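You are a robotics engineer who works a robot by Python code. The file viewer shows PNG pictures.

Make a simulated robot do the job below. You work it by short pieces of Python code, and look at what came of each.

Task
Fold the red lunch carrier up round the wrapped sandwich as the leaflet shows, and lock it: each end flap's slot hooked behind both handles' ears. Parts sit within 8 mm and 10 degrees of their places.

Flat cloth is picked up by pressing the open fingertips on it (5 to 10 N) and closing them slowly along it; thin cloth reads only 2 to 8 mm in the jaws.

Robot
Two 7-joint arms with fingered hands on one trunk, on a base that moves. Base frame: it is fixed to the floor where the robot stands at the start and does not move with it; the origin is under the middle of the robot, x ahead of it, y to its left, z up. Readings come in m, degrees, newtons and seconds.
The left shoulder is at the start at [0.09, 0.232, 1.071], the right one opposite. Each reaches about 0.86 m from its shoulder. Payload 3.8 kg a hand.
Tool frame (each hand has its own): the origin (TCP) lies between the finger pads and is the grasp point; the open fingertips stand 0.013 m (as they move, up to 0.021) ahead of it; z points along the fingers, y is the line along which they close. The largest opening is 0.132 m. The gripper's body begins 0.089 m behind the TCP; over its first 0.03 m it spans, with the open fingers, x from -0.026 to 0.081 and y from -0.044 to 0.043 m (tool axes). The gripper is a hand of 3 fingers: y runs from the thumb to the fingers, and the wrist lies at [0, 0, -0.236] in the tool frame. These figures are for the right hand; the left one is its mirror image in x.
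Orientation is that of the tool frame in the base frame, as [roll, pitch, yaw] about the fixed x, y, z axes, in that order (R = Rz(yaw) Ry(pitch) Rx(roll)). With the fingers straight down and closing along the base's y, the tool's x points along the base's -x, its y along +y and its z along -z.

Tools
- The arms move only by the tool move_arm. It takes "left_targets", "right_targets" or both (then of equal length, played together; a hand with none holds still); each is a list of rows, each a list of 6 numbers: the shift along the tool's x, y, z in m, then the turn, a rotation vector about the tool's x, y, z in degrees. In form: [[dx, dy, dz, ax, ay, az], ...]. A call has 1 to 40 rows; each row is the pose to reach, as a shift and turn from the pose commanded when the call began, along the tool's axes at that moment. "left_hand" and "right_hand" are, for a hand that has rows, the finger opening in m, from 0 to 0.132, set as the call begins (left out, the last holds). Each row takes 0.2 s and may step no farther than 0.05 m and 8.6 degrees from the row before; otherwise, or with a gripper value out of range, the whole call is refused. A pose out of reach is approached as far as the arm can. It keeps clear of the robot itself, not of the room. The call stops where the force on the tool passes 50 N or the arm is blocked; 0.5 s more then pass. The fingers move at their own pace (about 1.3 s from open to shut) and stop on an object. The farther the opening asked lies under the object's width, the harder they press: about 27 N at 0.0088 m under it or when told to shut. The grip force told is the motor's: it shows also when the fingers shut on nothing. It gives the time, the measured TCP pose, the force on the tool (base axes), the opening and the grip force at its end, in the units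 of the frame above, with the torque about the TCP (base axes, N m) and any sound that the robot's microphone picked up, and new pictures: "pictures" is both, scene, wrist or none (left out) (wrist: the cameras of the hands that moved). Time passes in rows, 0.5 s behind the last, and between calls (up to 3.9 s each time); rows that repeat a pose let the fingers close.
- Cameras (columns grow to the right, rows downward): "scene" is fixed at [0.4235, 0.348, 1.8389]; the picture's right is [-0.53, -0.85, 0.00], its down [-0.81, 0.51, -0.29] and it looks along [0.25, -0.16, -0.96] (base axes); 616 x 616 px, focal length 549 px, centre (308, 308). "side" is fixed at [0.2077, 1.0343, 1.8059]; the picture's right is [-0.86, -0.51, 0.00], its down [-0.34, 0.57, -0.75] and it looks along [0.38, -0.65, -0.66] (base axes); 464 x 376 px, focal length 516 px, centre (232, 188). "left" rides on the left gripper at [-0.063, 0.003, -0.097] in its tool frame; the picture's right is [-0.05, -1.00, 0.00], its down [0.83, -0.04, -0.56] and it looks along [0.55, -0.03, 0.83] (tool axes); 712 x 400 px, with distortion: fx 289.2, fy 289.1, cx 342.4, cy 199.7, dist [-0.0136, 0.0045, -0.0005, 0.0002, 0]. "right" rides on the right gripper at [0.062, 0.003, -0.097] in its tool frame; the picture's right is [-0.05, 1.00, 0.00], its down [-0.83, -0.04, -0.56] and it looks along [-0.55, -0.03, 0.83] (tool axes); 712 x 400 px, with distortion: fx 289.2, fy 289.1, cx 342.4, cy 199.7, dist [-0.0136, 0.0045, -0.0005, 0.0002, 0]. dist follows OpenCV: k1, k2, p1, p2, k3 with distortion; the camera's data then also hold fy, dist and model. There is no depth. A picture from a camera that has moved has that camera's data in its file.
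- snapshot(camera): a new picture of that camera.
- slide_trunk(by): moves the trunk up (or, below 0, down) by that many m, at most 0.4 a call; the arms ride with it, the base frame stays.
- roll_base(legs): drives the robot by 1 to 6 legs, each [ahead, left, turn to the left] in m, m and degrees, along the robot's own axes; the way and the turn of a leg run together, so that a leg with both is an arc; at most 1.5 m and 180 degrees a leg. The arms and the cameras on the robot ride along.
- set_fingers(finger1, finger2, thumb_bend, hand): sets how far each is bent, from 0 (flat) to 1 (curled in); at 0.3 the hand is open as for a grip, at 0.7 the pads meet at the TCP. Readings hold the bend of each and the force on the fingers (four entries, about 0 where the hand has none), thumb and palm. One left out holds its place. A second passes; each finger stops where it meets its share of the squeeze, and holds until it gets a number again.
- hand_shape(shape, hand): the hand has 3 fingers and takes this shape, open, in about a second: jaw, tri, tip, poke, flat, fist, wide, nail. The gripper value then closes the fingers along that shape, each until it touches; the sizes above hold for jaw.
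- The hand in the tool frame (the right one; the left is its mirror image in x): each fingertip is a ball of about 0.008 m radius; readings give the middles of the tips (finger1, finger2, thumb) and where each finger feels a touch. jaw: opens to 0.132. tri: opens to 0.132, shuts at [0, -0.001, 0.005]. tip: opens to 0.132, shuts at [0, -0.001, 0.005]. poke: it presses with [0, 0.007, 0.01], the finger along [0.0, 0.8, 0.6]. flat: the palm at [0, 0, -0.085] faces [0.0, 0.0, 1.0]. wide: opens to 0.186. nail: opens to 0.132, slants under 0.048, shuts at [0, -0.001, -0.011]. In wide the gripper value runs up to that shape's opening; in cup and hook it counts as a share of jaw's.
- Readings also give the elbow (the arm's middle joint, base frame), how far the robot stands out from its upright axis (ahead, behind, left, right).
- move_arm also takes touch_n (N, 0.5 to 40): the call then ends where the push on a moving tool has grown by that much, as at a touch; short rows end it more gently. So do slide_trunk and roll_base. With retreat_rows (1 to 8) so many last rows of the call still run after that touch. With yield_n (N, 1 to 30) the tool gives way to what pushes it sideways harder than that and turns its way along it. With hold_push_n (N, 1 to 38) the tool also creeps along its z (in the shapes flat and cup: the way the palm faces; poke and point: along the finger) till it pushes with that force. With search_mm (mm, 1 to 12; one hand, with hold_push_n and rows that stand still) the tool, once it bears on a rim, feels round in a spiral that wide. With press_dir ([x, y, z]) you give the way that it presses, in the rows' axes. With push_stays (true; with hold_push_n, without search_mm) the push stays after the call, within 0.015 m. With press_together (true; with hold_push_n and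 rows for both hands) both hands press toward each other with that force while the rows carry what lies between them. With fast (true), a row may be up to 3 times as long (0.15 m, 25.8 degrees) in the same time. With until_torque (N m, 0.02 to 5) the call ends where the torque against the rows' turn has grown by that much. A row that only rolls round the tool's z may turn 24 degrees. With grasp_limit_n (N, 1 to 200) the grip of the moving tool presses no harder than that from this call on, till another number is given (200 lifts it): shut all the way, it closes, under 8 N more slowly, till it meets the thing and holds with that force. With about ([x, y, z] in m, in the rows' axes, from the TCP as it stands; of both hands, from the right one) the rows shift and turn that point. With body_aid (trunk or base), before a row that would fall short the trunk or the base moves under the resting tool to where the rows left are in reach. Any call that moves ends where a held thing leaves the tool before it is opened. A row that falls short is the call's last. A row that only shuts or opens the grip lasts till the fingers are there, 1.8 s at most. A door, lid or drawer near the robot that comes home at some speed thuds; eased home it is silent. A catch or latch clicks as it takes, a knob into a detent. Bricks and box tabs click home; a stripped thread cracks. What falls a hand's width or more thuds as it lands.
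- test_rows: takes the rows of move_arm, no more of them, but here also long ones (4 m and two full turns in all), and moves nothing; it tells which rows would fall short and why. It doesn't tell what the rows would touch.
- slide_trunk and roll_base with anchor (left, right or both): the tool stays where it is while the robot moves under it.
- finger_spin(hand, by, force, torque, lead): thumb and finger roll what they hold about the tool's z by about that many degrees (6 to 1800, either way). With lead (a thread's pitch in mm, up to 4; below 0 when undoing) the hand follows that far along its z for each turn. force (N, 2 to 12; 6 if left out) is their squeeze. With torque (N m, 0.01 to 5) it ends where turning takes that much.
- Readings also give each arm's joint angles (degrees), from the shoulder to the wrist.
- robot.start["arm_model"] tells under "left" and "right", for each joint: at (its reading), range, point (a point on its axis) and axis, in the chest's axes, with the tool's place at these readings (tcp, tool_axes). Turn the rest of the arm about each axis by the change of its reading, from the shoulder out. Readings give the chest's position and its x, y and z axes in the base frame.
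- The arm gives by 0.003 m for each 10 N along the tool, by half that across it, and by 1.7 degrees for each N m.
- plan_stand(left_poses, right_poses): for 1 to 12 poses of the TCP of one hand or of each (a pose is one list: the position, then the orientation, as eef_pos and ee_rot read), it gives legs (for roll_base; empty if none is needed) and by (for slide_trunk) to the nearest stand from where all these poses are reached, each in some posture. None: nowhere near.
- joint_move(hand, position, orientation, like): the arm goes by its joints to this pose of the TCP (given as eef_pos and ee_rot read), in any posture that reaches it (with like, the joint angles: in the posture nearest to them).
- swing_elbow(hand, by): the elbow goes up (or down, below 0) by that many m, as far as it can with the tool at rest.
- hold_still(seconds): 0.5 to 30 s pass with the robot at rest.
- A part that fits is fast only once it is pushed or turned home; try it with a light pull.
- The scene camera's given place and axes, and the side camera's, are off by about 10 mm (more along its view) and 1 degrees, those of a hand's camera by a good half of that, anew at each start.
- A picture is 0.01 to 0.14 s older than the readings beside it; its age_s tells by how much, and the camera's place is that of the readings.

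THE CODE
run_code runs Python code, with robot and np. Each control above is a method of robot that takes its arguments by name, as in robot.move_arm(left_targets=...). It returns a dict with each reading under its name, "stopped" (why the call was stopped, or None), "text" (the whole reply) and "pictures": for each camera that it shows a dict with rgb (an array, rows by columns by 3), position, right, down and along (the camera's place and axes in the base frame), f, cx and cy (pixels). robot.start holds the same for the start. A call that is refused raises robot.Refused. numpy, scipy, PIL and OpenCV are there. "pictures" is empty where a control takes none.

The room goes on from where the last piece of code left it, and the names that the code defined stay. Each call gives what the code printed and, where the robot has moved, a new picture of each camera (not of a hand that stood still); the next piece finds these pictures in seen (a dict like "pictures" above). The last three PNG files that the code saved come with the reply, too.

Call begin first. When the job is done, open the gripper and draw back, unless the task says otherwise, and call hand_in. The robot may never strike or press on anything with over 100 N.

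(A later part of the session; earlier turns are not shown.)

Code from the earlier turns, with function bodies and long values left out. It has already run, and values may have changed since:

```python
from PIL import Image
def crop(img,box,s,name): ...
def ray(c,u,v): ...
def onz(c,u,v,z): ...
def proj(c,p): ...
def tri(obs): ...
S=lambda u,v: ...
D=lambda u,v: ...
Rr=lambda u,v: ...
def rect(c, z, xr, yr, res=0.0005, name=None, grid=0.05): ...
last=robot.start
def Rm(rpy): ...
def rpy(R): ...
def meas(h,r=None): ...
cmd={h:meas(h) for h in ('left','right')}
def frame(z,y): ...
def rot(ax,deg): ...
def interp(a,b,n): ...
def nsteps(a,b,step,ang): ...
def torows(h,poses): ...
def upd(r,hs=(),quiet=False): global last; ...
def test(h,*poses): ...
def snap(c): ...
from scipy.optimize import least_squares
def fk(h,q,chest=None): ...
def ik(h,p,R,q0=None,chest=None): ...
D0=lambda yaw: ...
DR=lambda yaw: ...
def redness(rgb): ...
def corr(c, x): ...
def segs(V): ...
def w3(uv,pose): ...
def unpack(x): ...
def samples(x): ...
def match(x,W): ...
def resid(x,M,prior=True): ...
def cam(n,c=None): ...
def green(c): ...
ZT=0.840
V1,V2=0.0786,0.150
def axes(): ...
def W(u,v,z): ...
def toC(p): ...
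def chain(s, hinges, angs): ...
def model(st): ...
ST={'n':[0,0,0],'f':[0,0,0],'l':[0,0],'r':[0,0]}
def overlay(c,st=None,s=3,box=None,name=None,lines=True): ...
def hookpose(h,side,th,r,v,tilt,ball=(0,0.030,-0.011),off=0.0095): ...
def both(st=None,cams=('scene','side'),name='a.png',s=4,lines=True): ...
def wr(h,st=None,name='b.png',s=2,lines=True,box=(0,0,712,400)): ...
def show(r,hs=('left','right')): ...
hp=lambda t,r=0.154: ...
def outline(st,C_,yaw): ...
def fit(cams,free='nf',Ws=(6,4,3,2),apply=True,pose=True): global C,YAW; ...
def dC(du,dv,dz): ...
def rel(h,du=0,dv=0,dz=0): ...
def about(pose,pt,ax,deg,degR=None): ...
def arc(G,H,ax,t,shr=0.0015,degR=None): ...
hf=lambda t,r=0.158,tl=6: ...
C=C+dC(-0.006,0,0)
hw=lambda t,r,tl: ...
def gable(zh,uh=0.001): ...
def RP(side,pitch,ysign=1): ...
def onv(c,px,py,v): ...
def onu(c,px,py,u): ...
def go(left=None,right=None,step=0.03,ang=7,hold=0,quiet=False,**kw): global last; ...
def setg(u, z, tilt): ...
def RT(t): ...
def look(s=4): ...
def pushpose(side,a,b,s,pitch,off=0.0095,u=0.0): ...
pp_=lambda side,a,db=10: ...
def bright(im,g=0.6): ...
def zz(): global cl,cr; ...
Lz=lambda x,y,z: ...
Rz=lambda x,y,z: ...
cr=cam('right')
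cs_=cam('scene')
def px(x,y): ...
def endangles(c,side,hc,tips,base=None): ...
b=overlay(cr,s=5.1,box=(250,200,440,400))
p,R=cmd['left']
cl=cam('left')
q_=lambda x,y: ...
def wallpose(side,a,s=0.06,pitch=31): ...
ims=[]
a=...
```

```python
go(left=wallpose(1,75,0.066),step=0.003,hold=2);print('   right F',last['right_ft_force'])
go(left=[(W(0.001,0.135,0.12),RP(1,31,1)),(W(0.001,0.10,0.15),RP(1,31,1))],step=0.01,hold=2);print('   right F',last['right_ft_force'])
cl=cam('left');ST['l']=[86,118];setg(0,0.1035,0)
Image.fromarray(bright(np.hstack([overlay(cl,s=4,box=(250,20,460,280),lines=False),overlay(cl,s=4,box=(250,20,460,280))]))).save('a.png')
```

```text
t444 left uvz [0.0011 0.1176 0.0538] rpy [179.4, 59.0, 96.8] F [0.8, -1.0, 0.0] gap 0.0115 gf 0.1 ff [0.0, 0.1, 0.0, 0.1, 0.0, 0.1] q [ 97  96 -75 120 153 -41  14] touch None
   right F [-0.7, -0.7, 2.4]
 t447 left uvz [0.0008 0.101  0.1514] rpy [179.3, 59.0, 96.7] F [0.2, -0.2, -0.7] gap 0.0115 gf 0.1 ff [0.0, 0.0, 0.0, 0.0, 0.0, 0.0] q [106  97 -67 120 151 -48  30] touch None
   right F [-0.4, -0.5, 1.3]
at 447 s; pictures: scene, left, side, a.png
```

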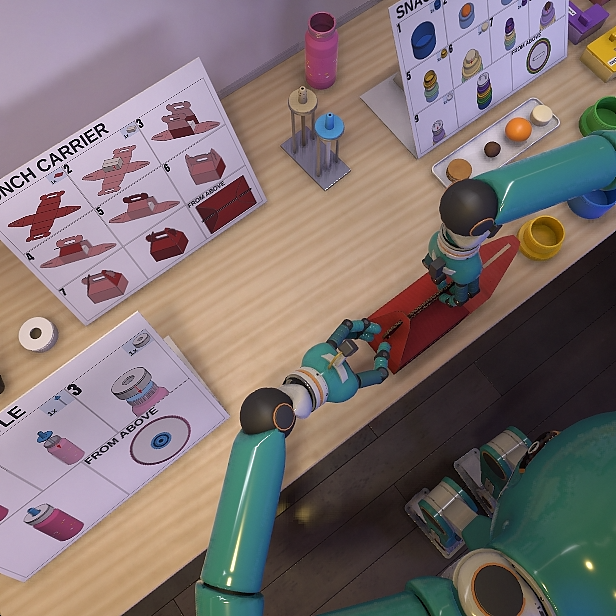

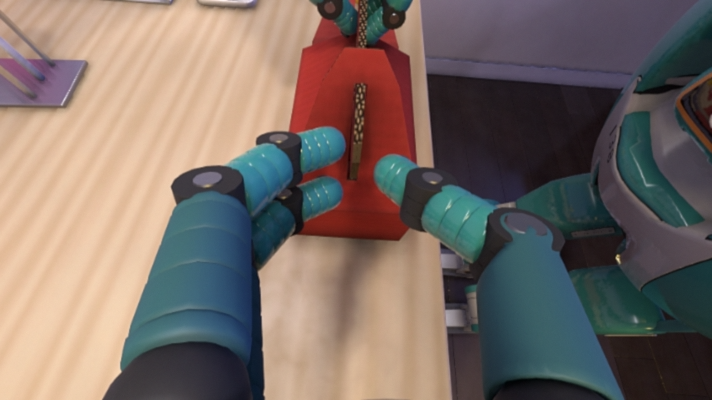

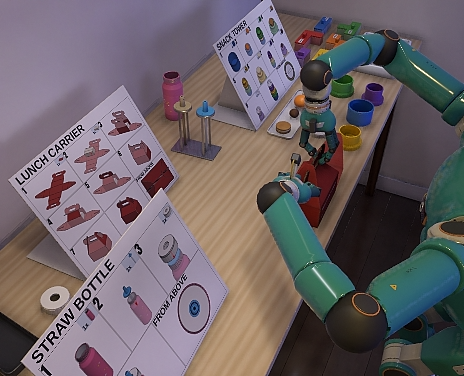

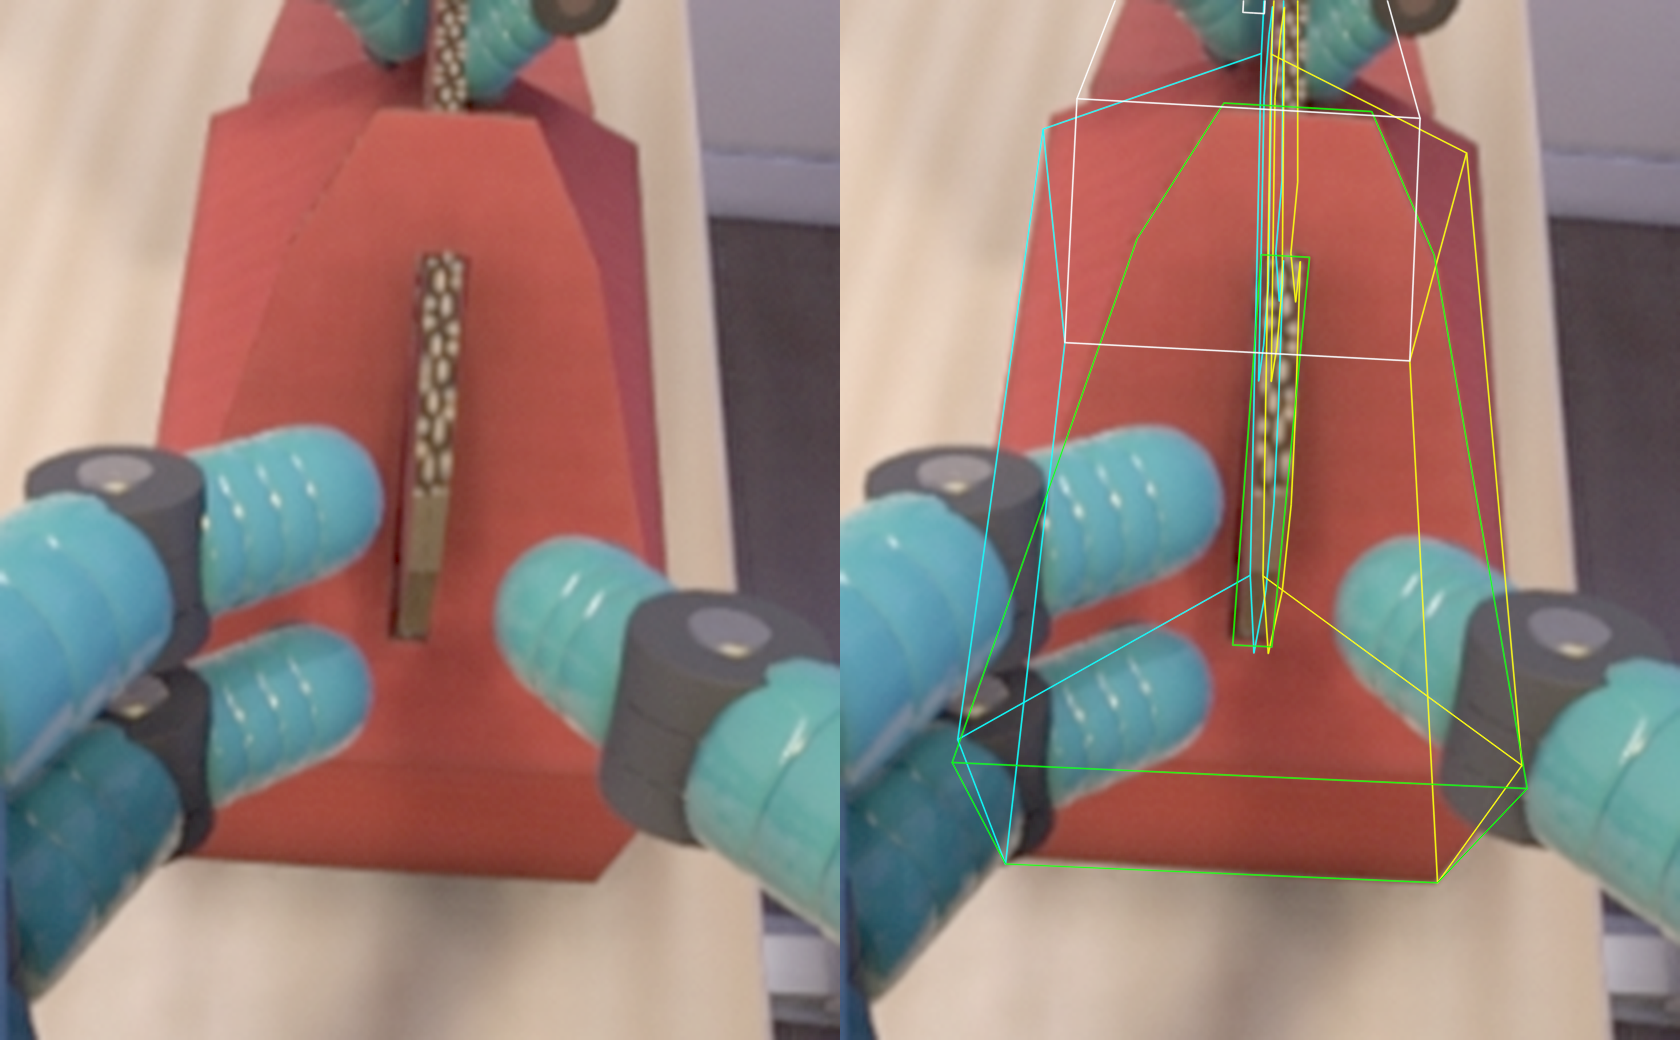

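```python
go(left=(W(0.0,0.17,0.19),RP(1,45,1)),step=0.02)
go(right=rel('right',0,0,0.001),step=0.001,hold=2)
go(right=cmd['right'],right_hand=0.012,hold=3)
go(right=cmd['right'],right_hand=0.035,hold=3)
c1=cam('right')
go(right=[(cmd['right'][0]+[0,0,0.06],cmd['right'][1]),(W(0,-0.15,0.18),RP(-1,62,-1))],step=0.012)
cr=cam('right')
Image.fromarray(bright(np.hstack([overlay(c1,s=2.5,box=(190,0,500,400),lines=False),overlay(cr,s=2.5,box=(190,0,500,400),lines=True)]))).save('a.png')
both(s=5,name='b.png')
```

```text
t449 left uvz [0.0009 0.1706 0.1891] rpy [179.9, 45.2, 97.2] F [0.0, -1.1, 0.1] gap 0.0115 gf 0.0 ff [0.1, 0.1, 0.1, 0.0, 0.0, 0.0] q [114 101 -63 112 143 -69  40] touch None
 t450 right uvz [ 0.0013 -0.054   0.12  ] rpy [171.0, 0.1, -83.0] F [-0.3, 0.0, 1.8] gap 0.0048 gf 15.7 ff [6.9, 6.9, 0.1, 0.1, 13.6, 0.1] q [ 134   50  -77   95  118  -97 -105] touch [[0.0124, 0.003, 0.0029], [-0.0108, 0.0039, 0.0038], [-0.0005, -0.0001, 0.0036]]
 t451 right uvz [ 0.0014 -0.0539  0.1197] rpy [171.0, 0.1, -83.0] F [-0.3, -0.1, -1.1] gap 0.0109 gf 0.0 ff [0.1, 0.0, 0.0, 0.0, 0.0, 0.1] q [ 134   50  -77   95  118  -97 -105] touch None
 t452 right uvz [ 0.0014 -0.0539  0.1197] rpy [171.0, 0.1, -83.0] F [0.4, -0.1, 0.5] gap 0.0344 gf 0.1 ff [0.0, 0.0, 0.1, 0.0, 0.0, 0.0] q [ 134   50  -77   95  118  -97 -105] touch None
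 t456 right uvz [-0.002  -0.1511  0.1789] rpy [-179.9, 28.0, -83.2] F [-0.4, 0.4, -0.4] gap 0.0344 gf 0.2 ff [0.1, 0.1, 0.0, 0.1, 0.0, 0.0] q [ 123   84  -64  111  127  -81 -121] touch None
at 456 s; pictures: scene, right, left, side, a.png, b.png
```

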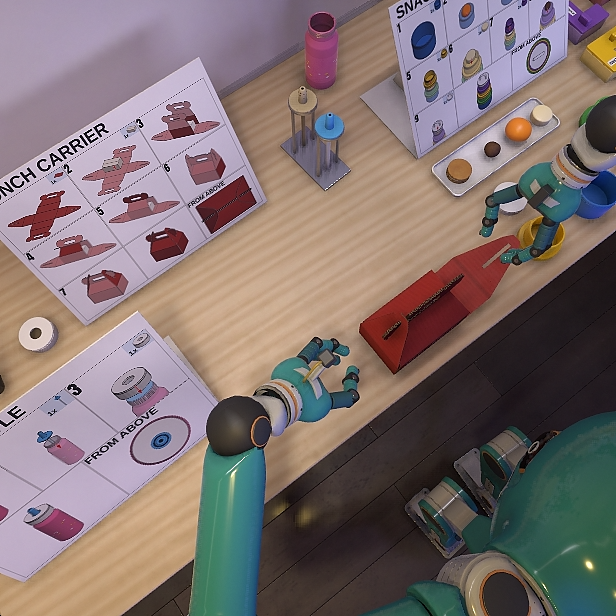

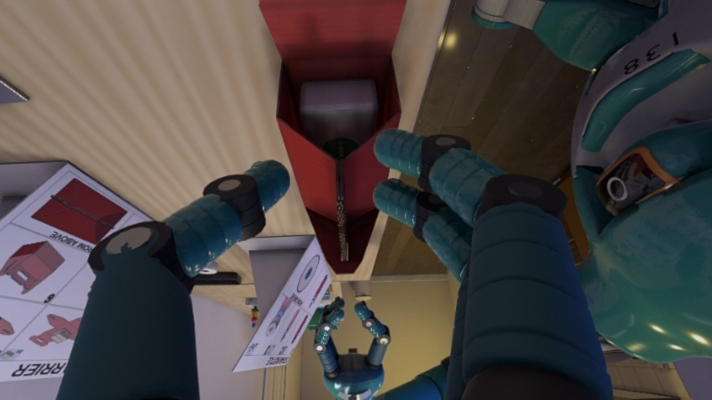

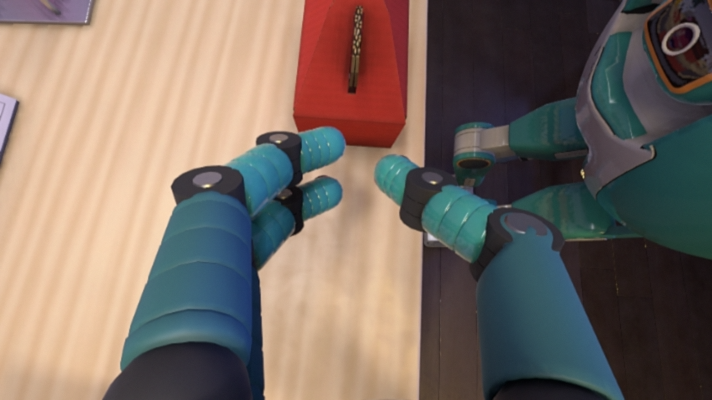

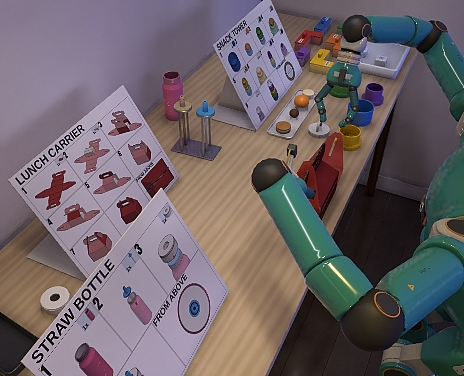

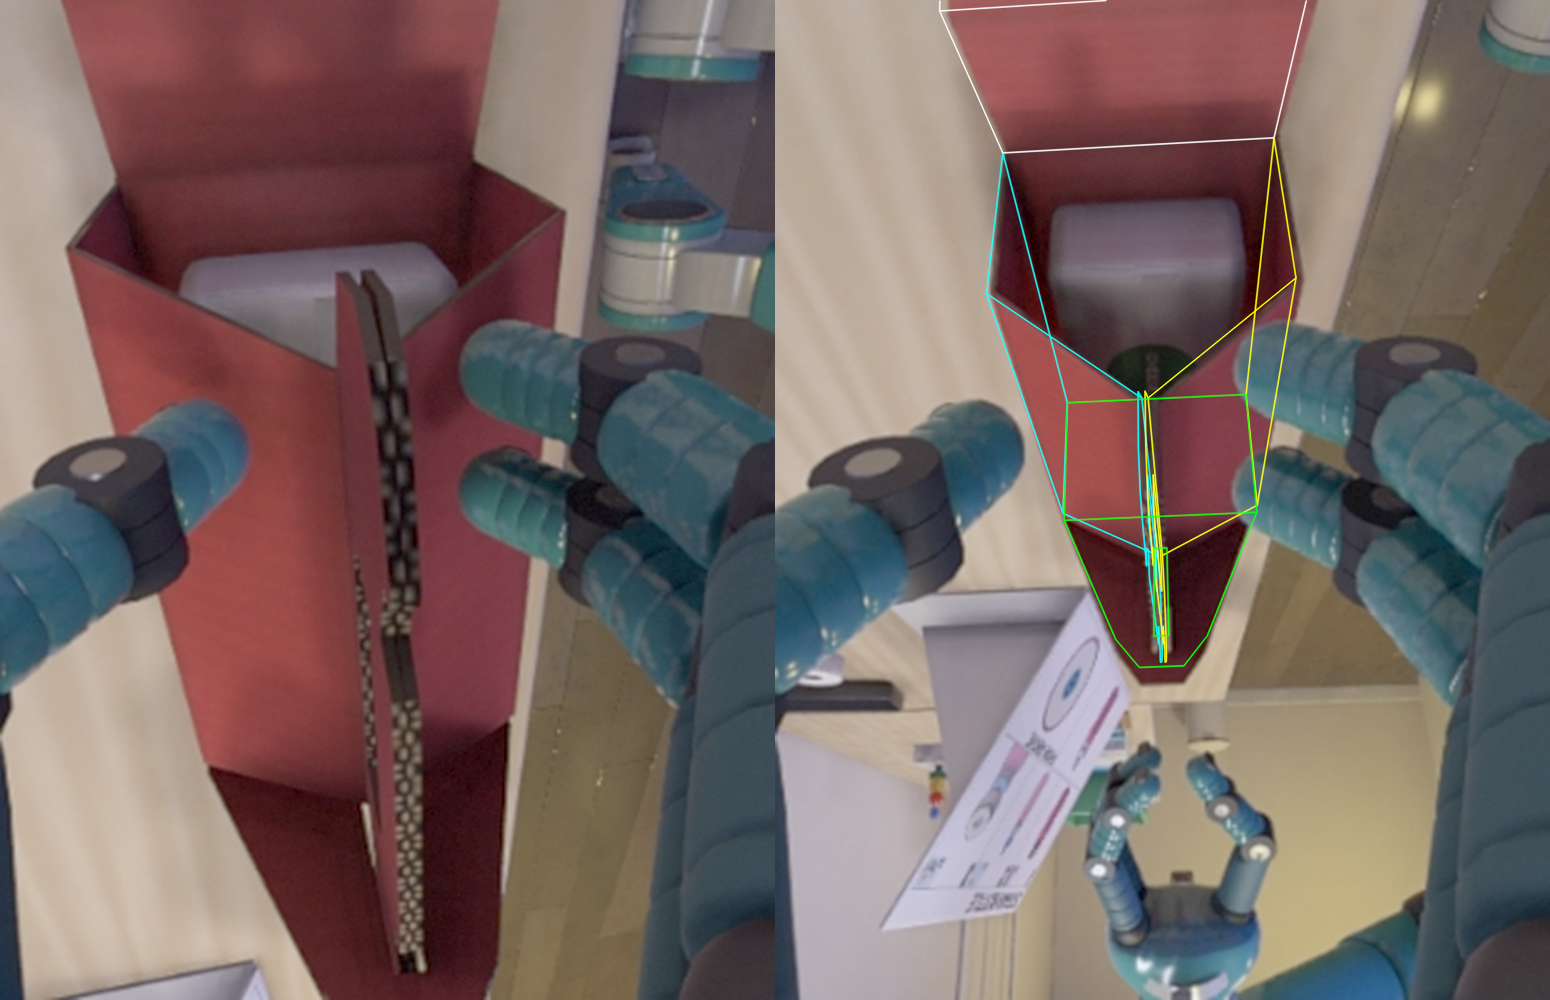

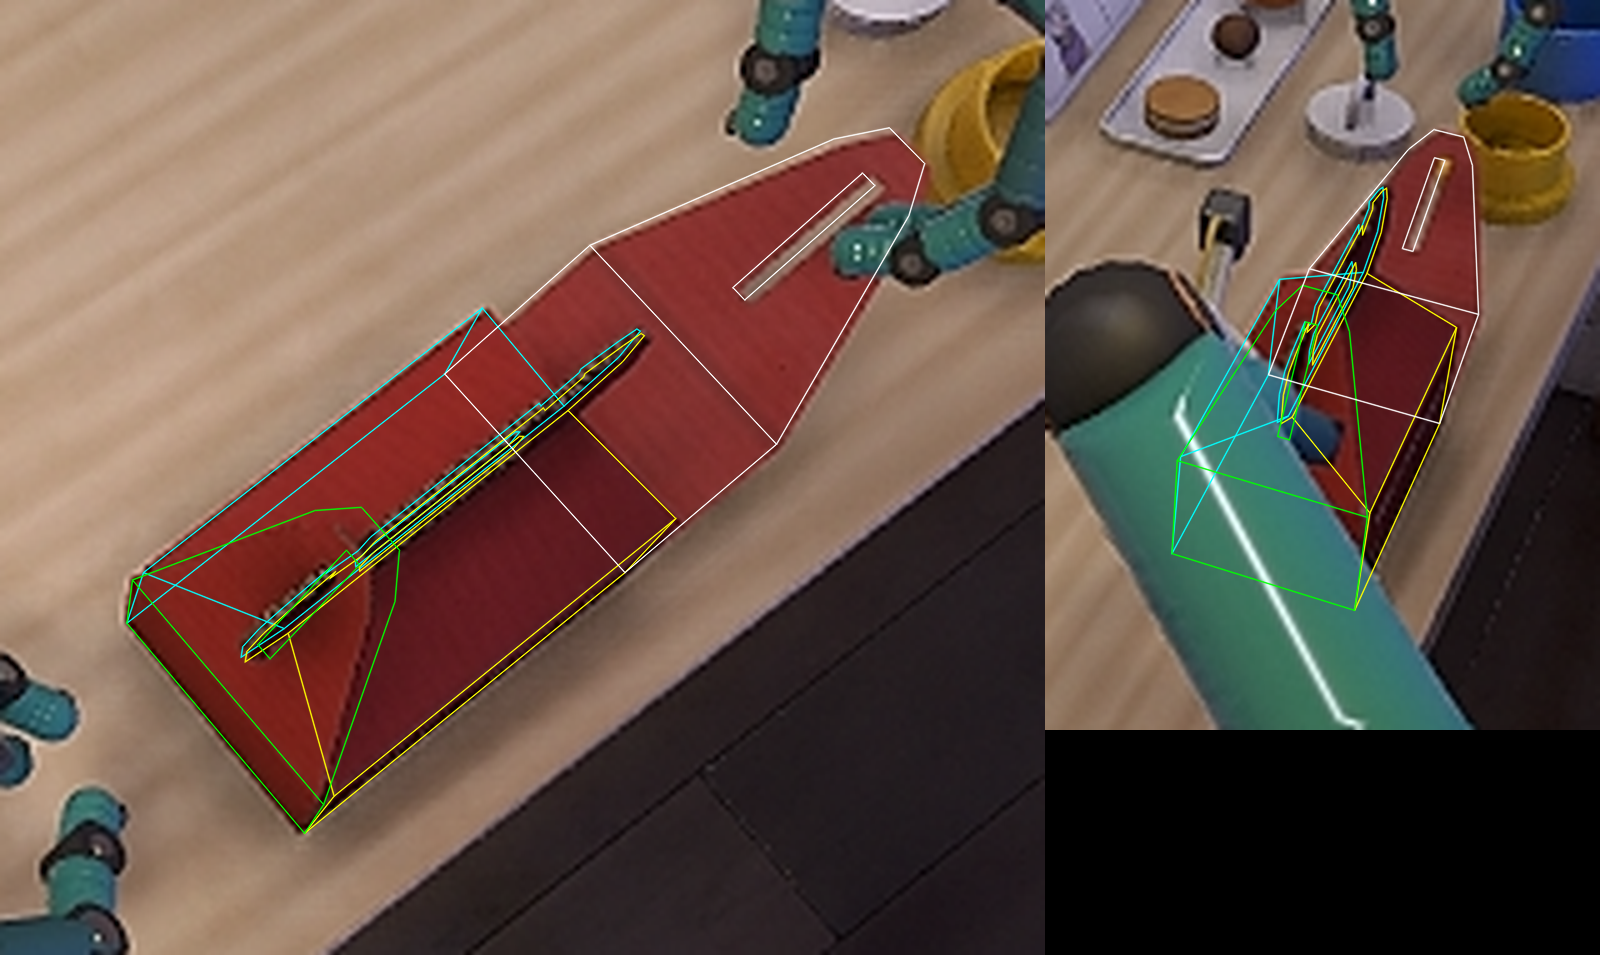

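```python
ST['l']=[85,111]
C=C+dC(0,-0.0015,0)
fit([cam('scene'),cam('side'),cam('right'),cam('left')],'r',Ws=(3,2,2))
go(left=[pushpose(1,85,95,0.075,31,u=0.001),pushpose(1,85,106,0.071,30,u=0.001,off=0.0105)],step=0.008,left_hand=0.016)
go(left=[pushpose(1,86,115,0.070,28,u=0.001,off=0.0105)],step=0.002,hold=2)
ST['l']=[86,115]
wr('left');both(s=5)
```

```text
fit [0.5556 0.0619 0.84  ] 5.89 {'n': array([ 90.1, 146.2,  90. ]), 'f': array([ 90.1, 146.2,  90. ]), 'l': array([ 85, 111]), 'r': array([26.9, 28.2])} [(212, 0.25), (141, 0.25), (306, 0.64), (123, 0.54)]
 t459 left uvz [0.0012 0.0872 0.1343] rpy [-179.6, 59.9, 96.5] F [0.1, 0.9, 0.3] gap 0.015 gf 0.0 ff [0.1, 0.0, 0.0, 0.0, 0.0, 0.0] q [106  94 -69 119 150 -45  29] touch None
 t461 left uvz [0.001  0.0762 0.1311] rpy [179.6, 61.9, 95.7] F [0.2, -0.2, -0.3] gap 0.0155 gf 0.0 ff [0.7, 0.1, 0.1, 0.0, 0.0, 0.0] q [104  93 -69 120 151 -42  27] touch [[-0.0162, 0.0145, 0.0159], None, None]
at 461 s; pictures: scene, left, side, b.png, a.png
```

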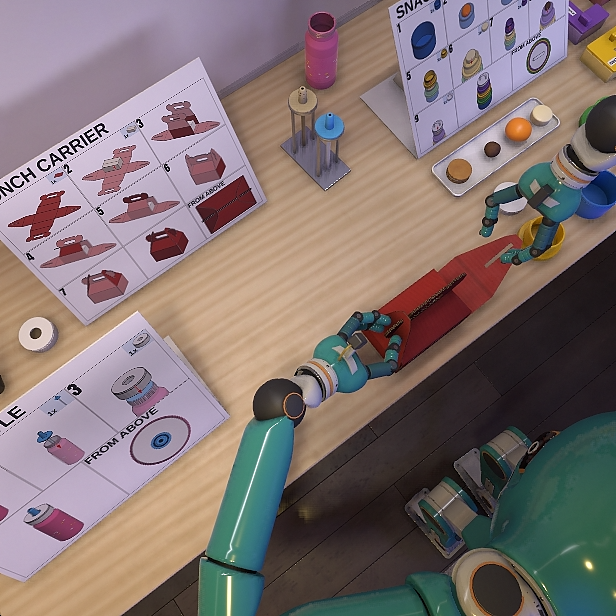

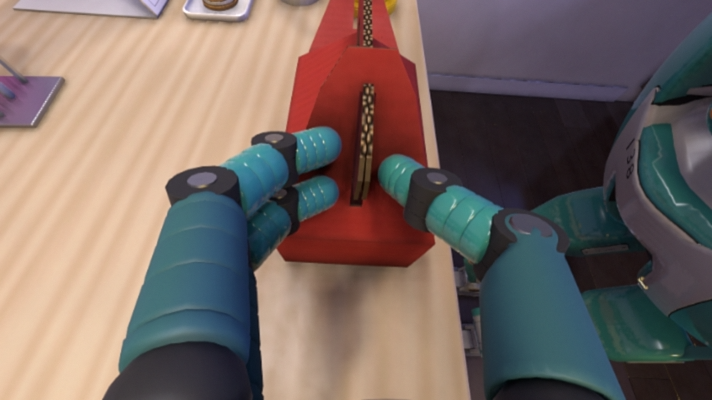

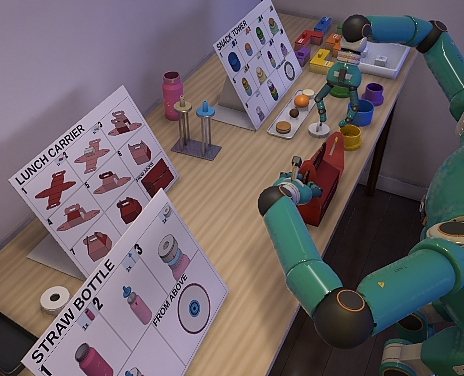

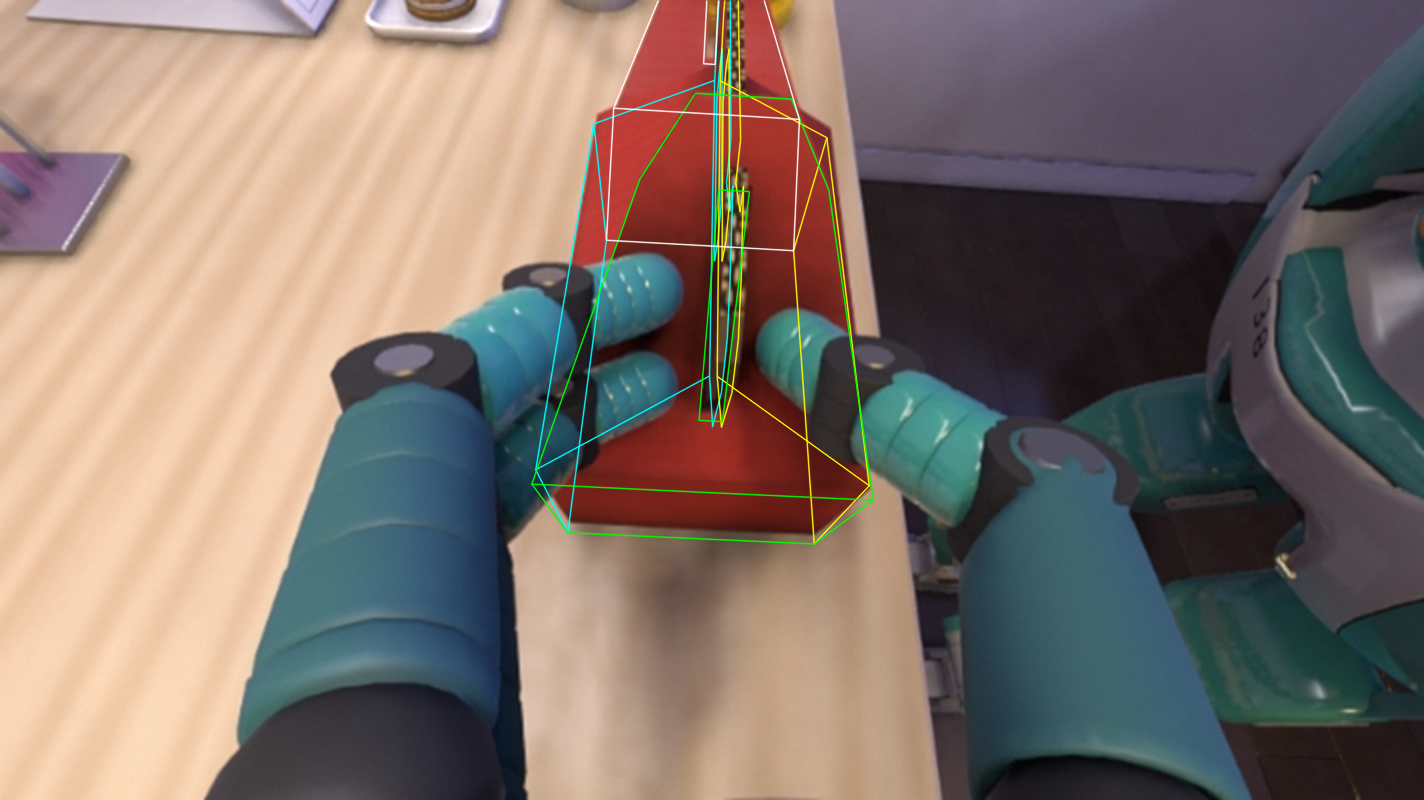

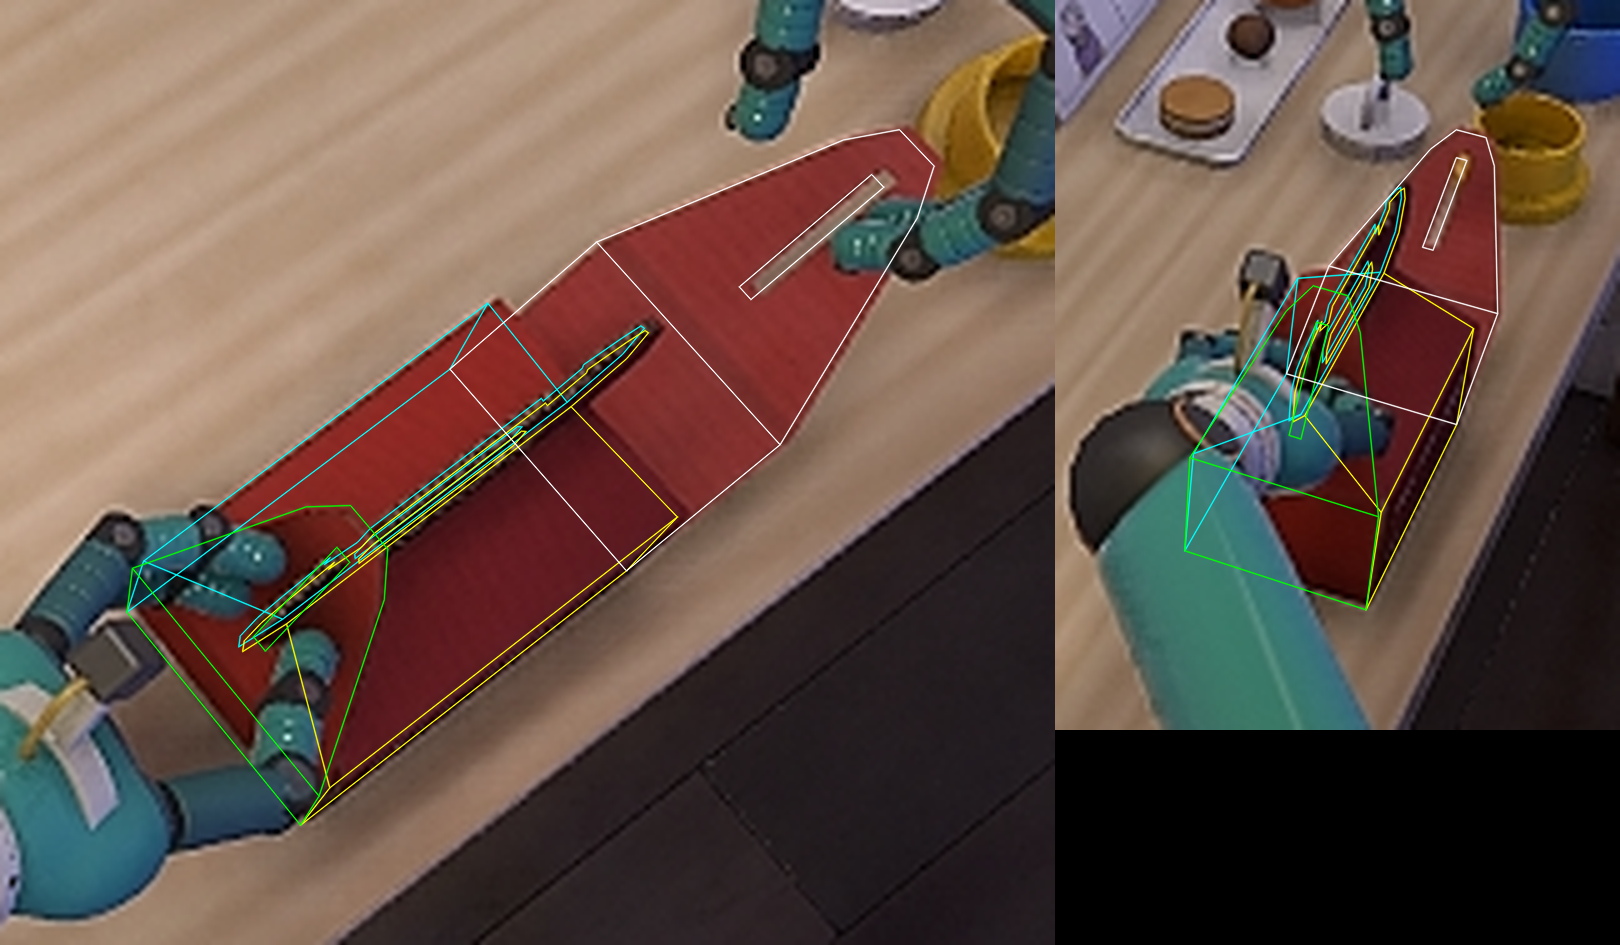

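```python
C=C+dC(0,-0.0045,0);ST['l']=[85,111];setg(0,0.105,0)
fit([cam('scene'),cam('side'),cam('right'),cam('left')],'r',Ws=(3,2,2))
go(left=[pushpose(1,85,110.5,0.072,21,u=0.0,off=0.011)],step=0.002,ang=2,hold=2)
wr('left',name='b.png')
go(left=cmd['left'],left_hand=0.0,grasp_limit_n=16,hold=6);print(last['left_fingertips'],last['left_moment'])
cr=cam('right');cl=cam('left')
Image.fromarray(bright(np.hstack([overlay(cl,s=3.5,box=(240,0,470,290),lines=False),overlay(cr,s=3.5,box=(240,0,470,290),lines=True)]))).save('a.png')
```

```text
fit [0.5543 0.057  0.84  ] 6.03 {'n': array([ 90.9, 144.4,  90. ]), 'f': array([ 90.9, 144.4,  90. ]), 'l': array([ 85, 111]), 'r': array([27.4, 26.6])} [(161, 0.28), (156, 0.31), (293, 0.88), (210, 0.83)]
 t462 left uvz [0.0005 0.0782 0.134 ] rpy [179.0, 68.7, 95.2] F [-0.2, 0.5, 0.7] gap 0.0154 gf 0.0 ff [0.0, 0.1, 0.1, 0.1, 0.0, 0.0] q [ 97  94 -65 121 161 -40  16] touch None
 t465 left uvz [-0.0012  0.0806  0.1339] rpy [179.1, 68.8, 95.4] F [0.7, -0.2, 0.0] gap 0.0 gf 16.3 ff [7.8, 6.6, 0.1, 0.0, 14.4, 0.0] q [ 97  94 -65 121 161 -40  16] touch [[-0.0118, 0.0029, 0.005], [0.0108, 0.0022, 0.0047], [-0.0005, -0.0007, 0.0047]]
[[-0.0116, 0.0082, 0.0056], [0.012, 0.008, 0.0054], [-0.0002, -0.0077, 0.0043]] [0.0, 0.02, 0.0]
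at 465 s; pictures: scene, left, side, b.png, a.png
```

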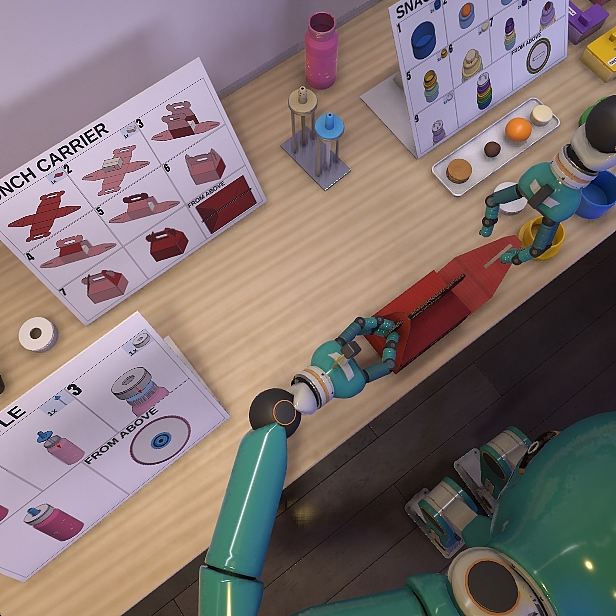

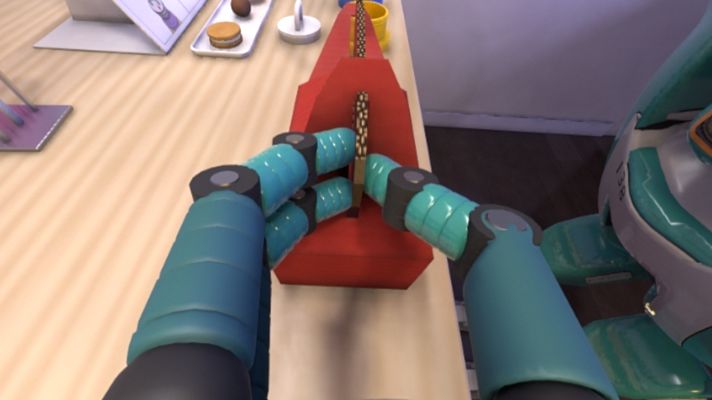

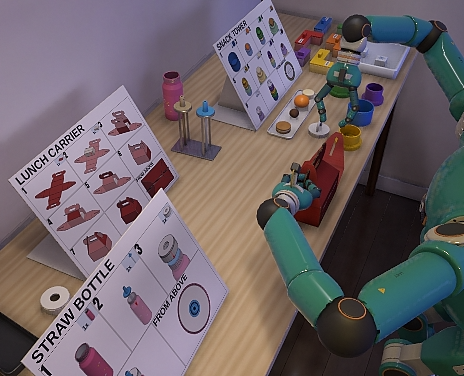

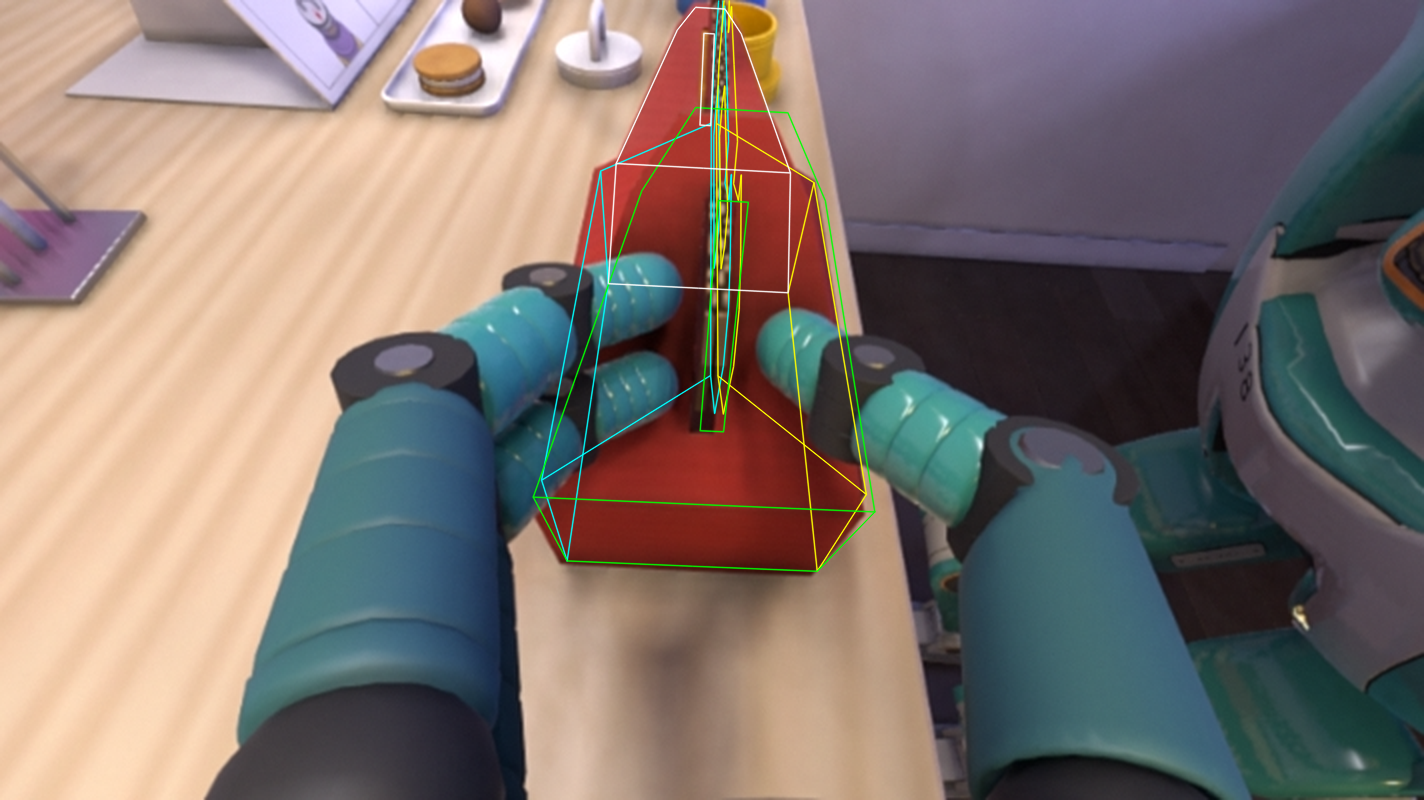

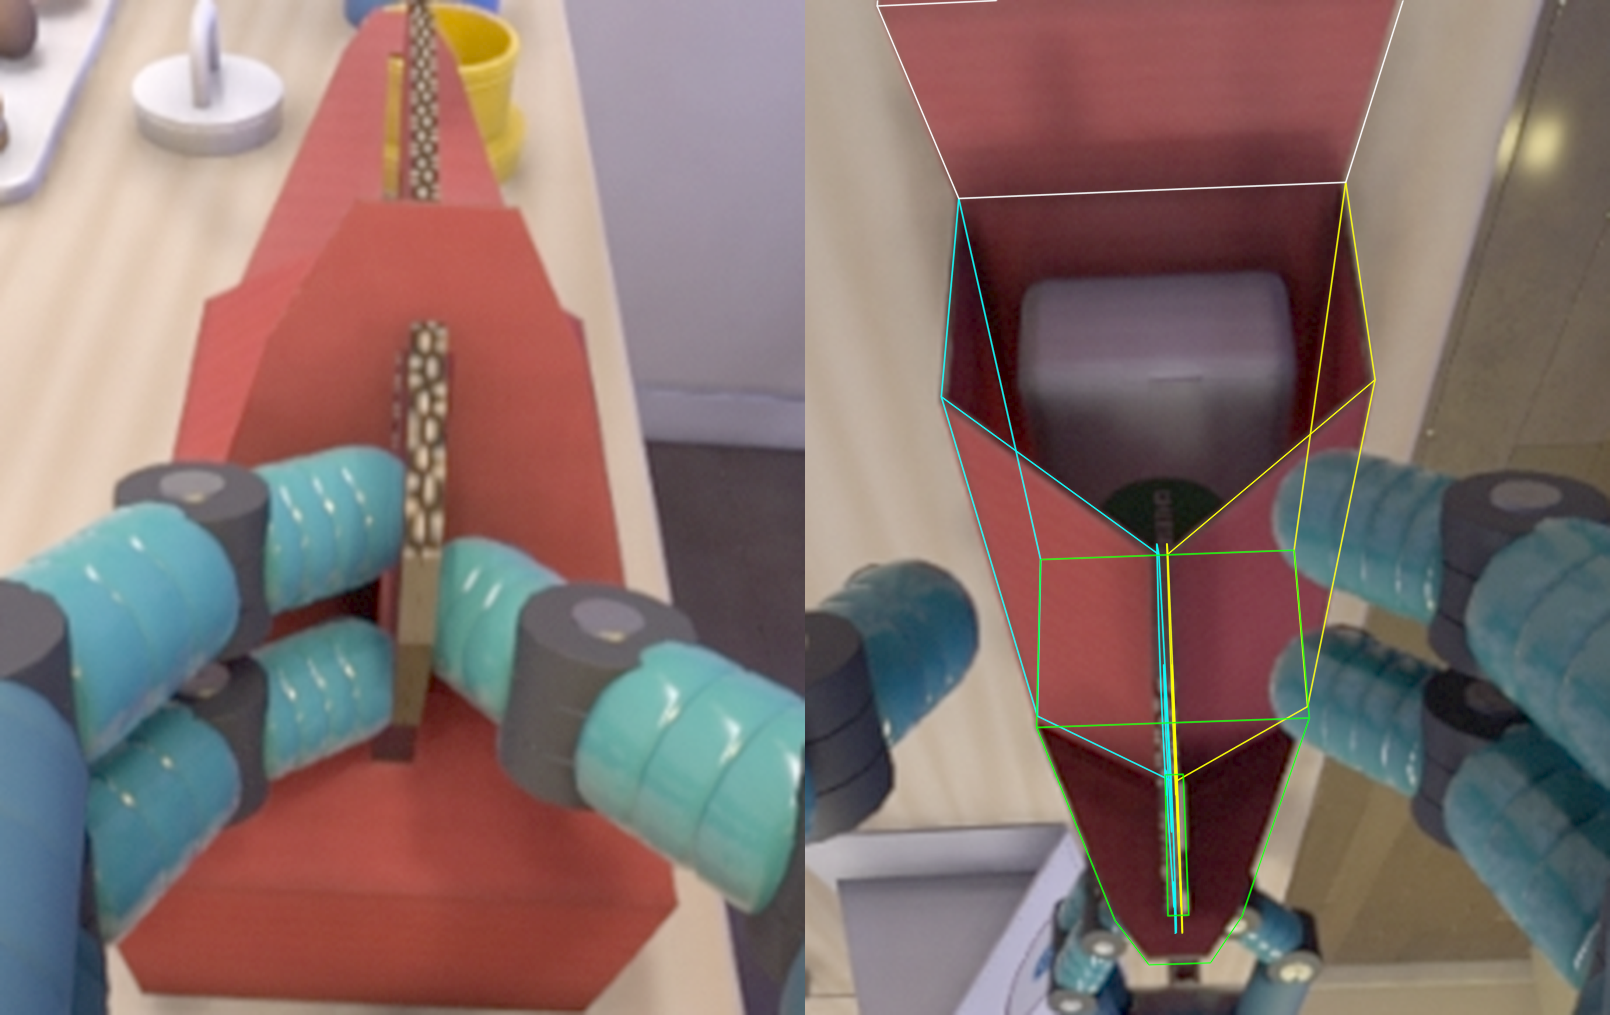

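```python
import inspect
both(s=4)
wr('right',name='b.png')
wr('left',name='c.png')
```

```text
at 465 s; pictures: a.png, b.png, c.png
```

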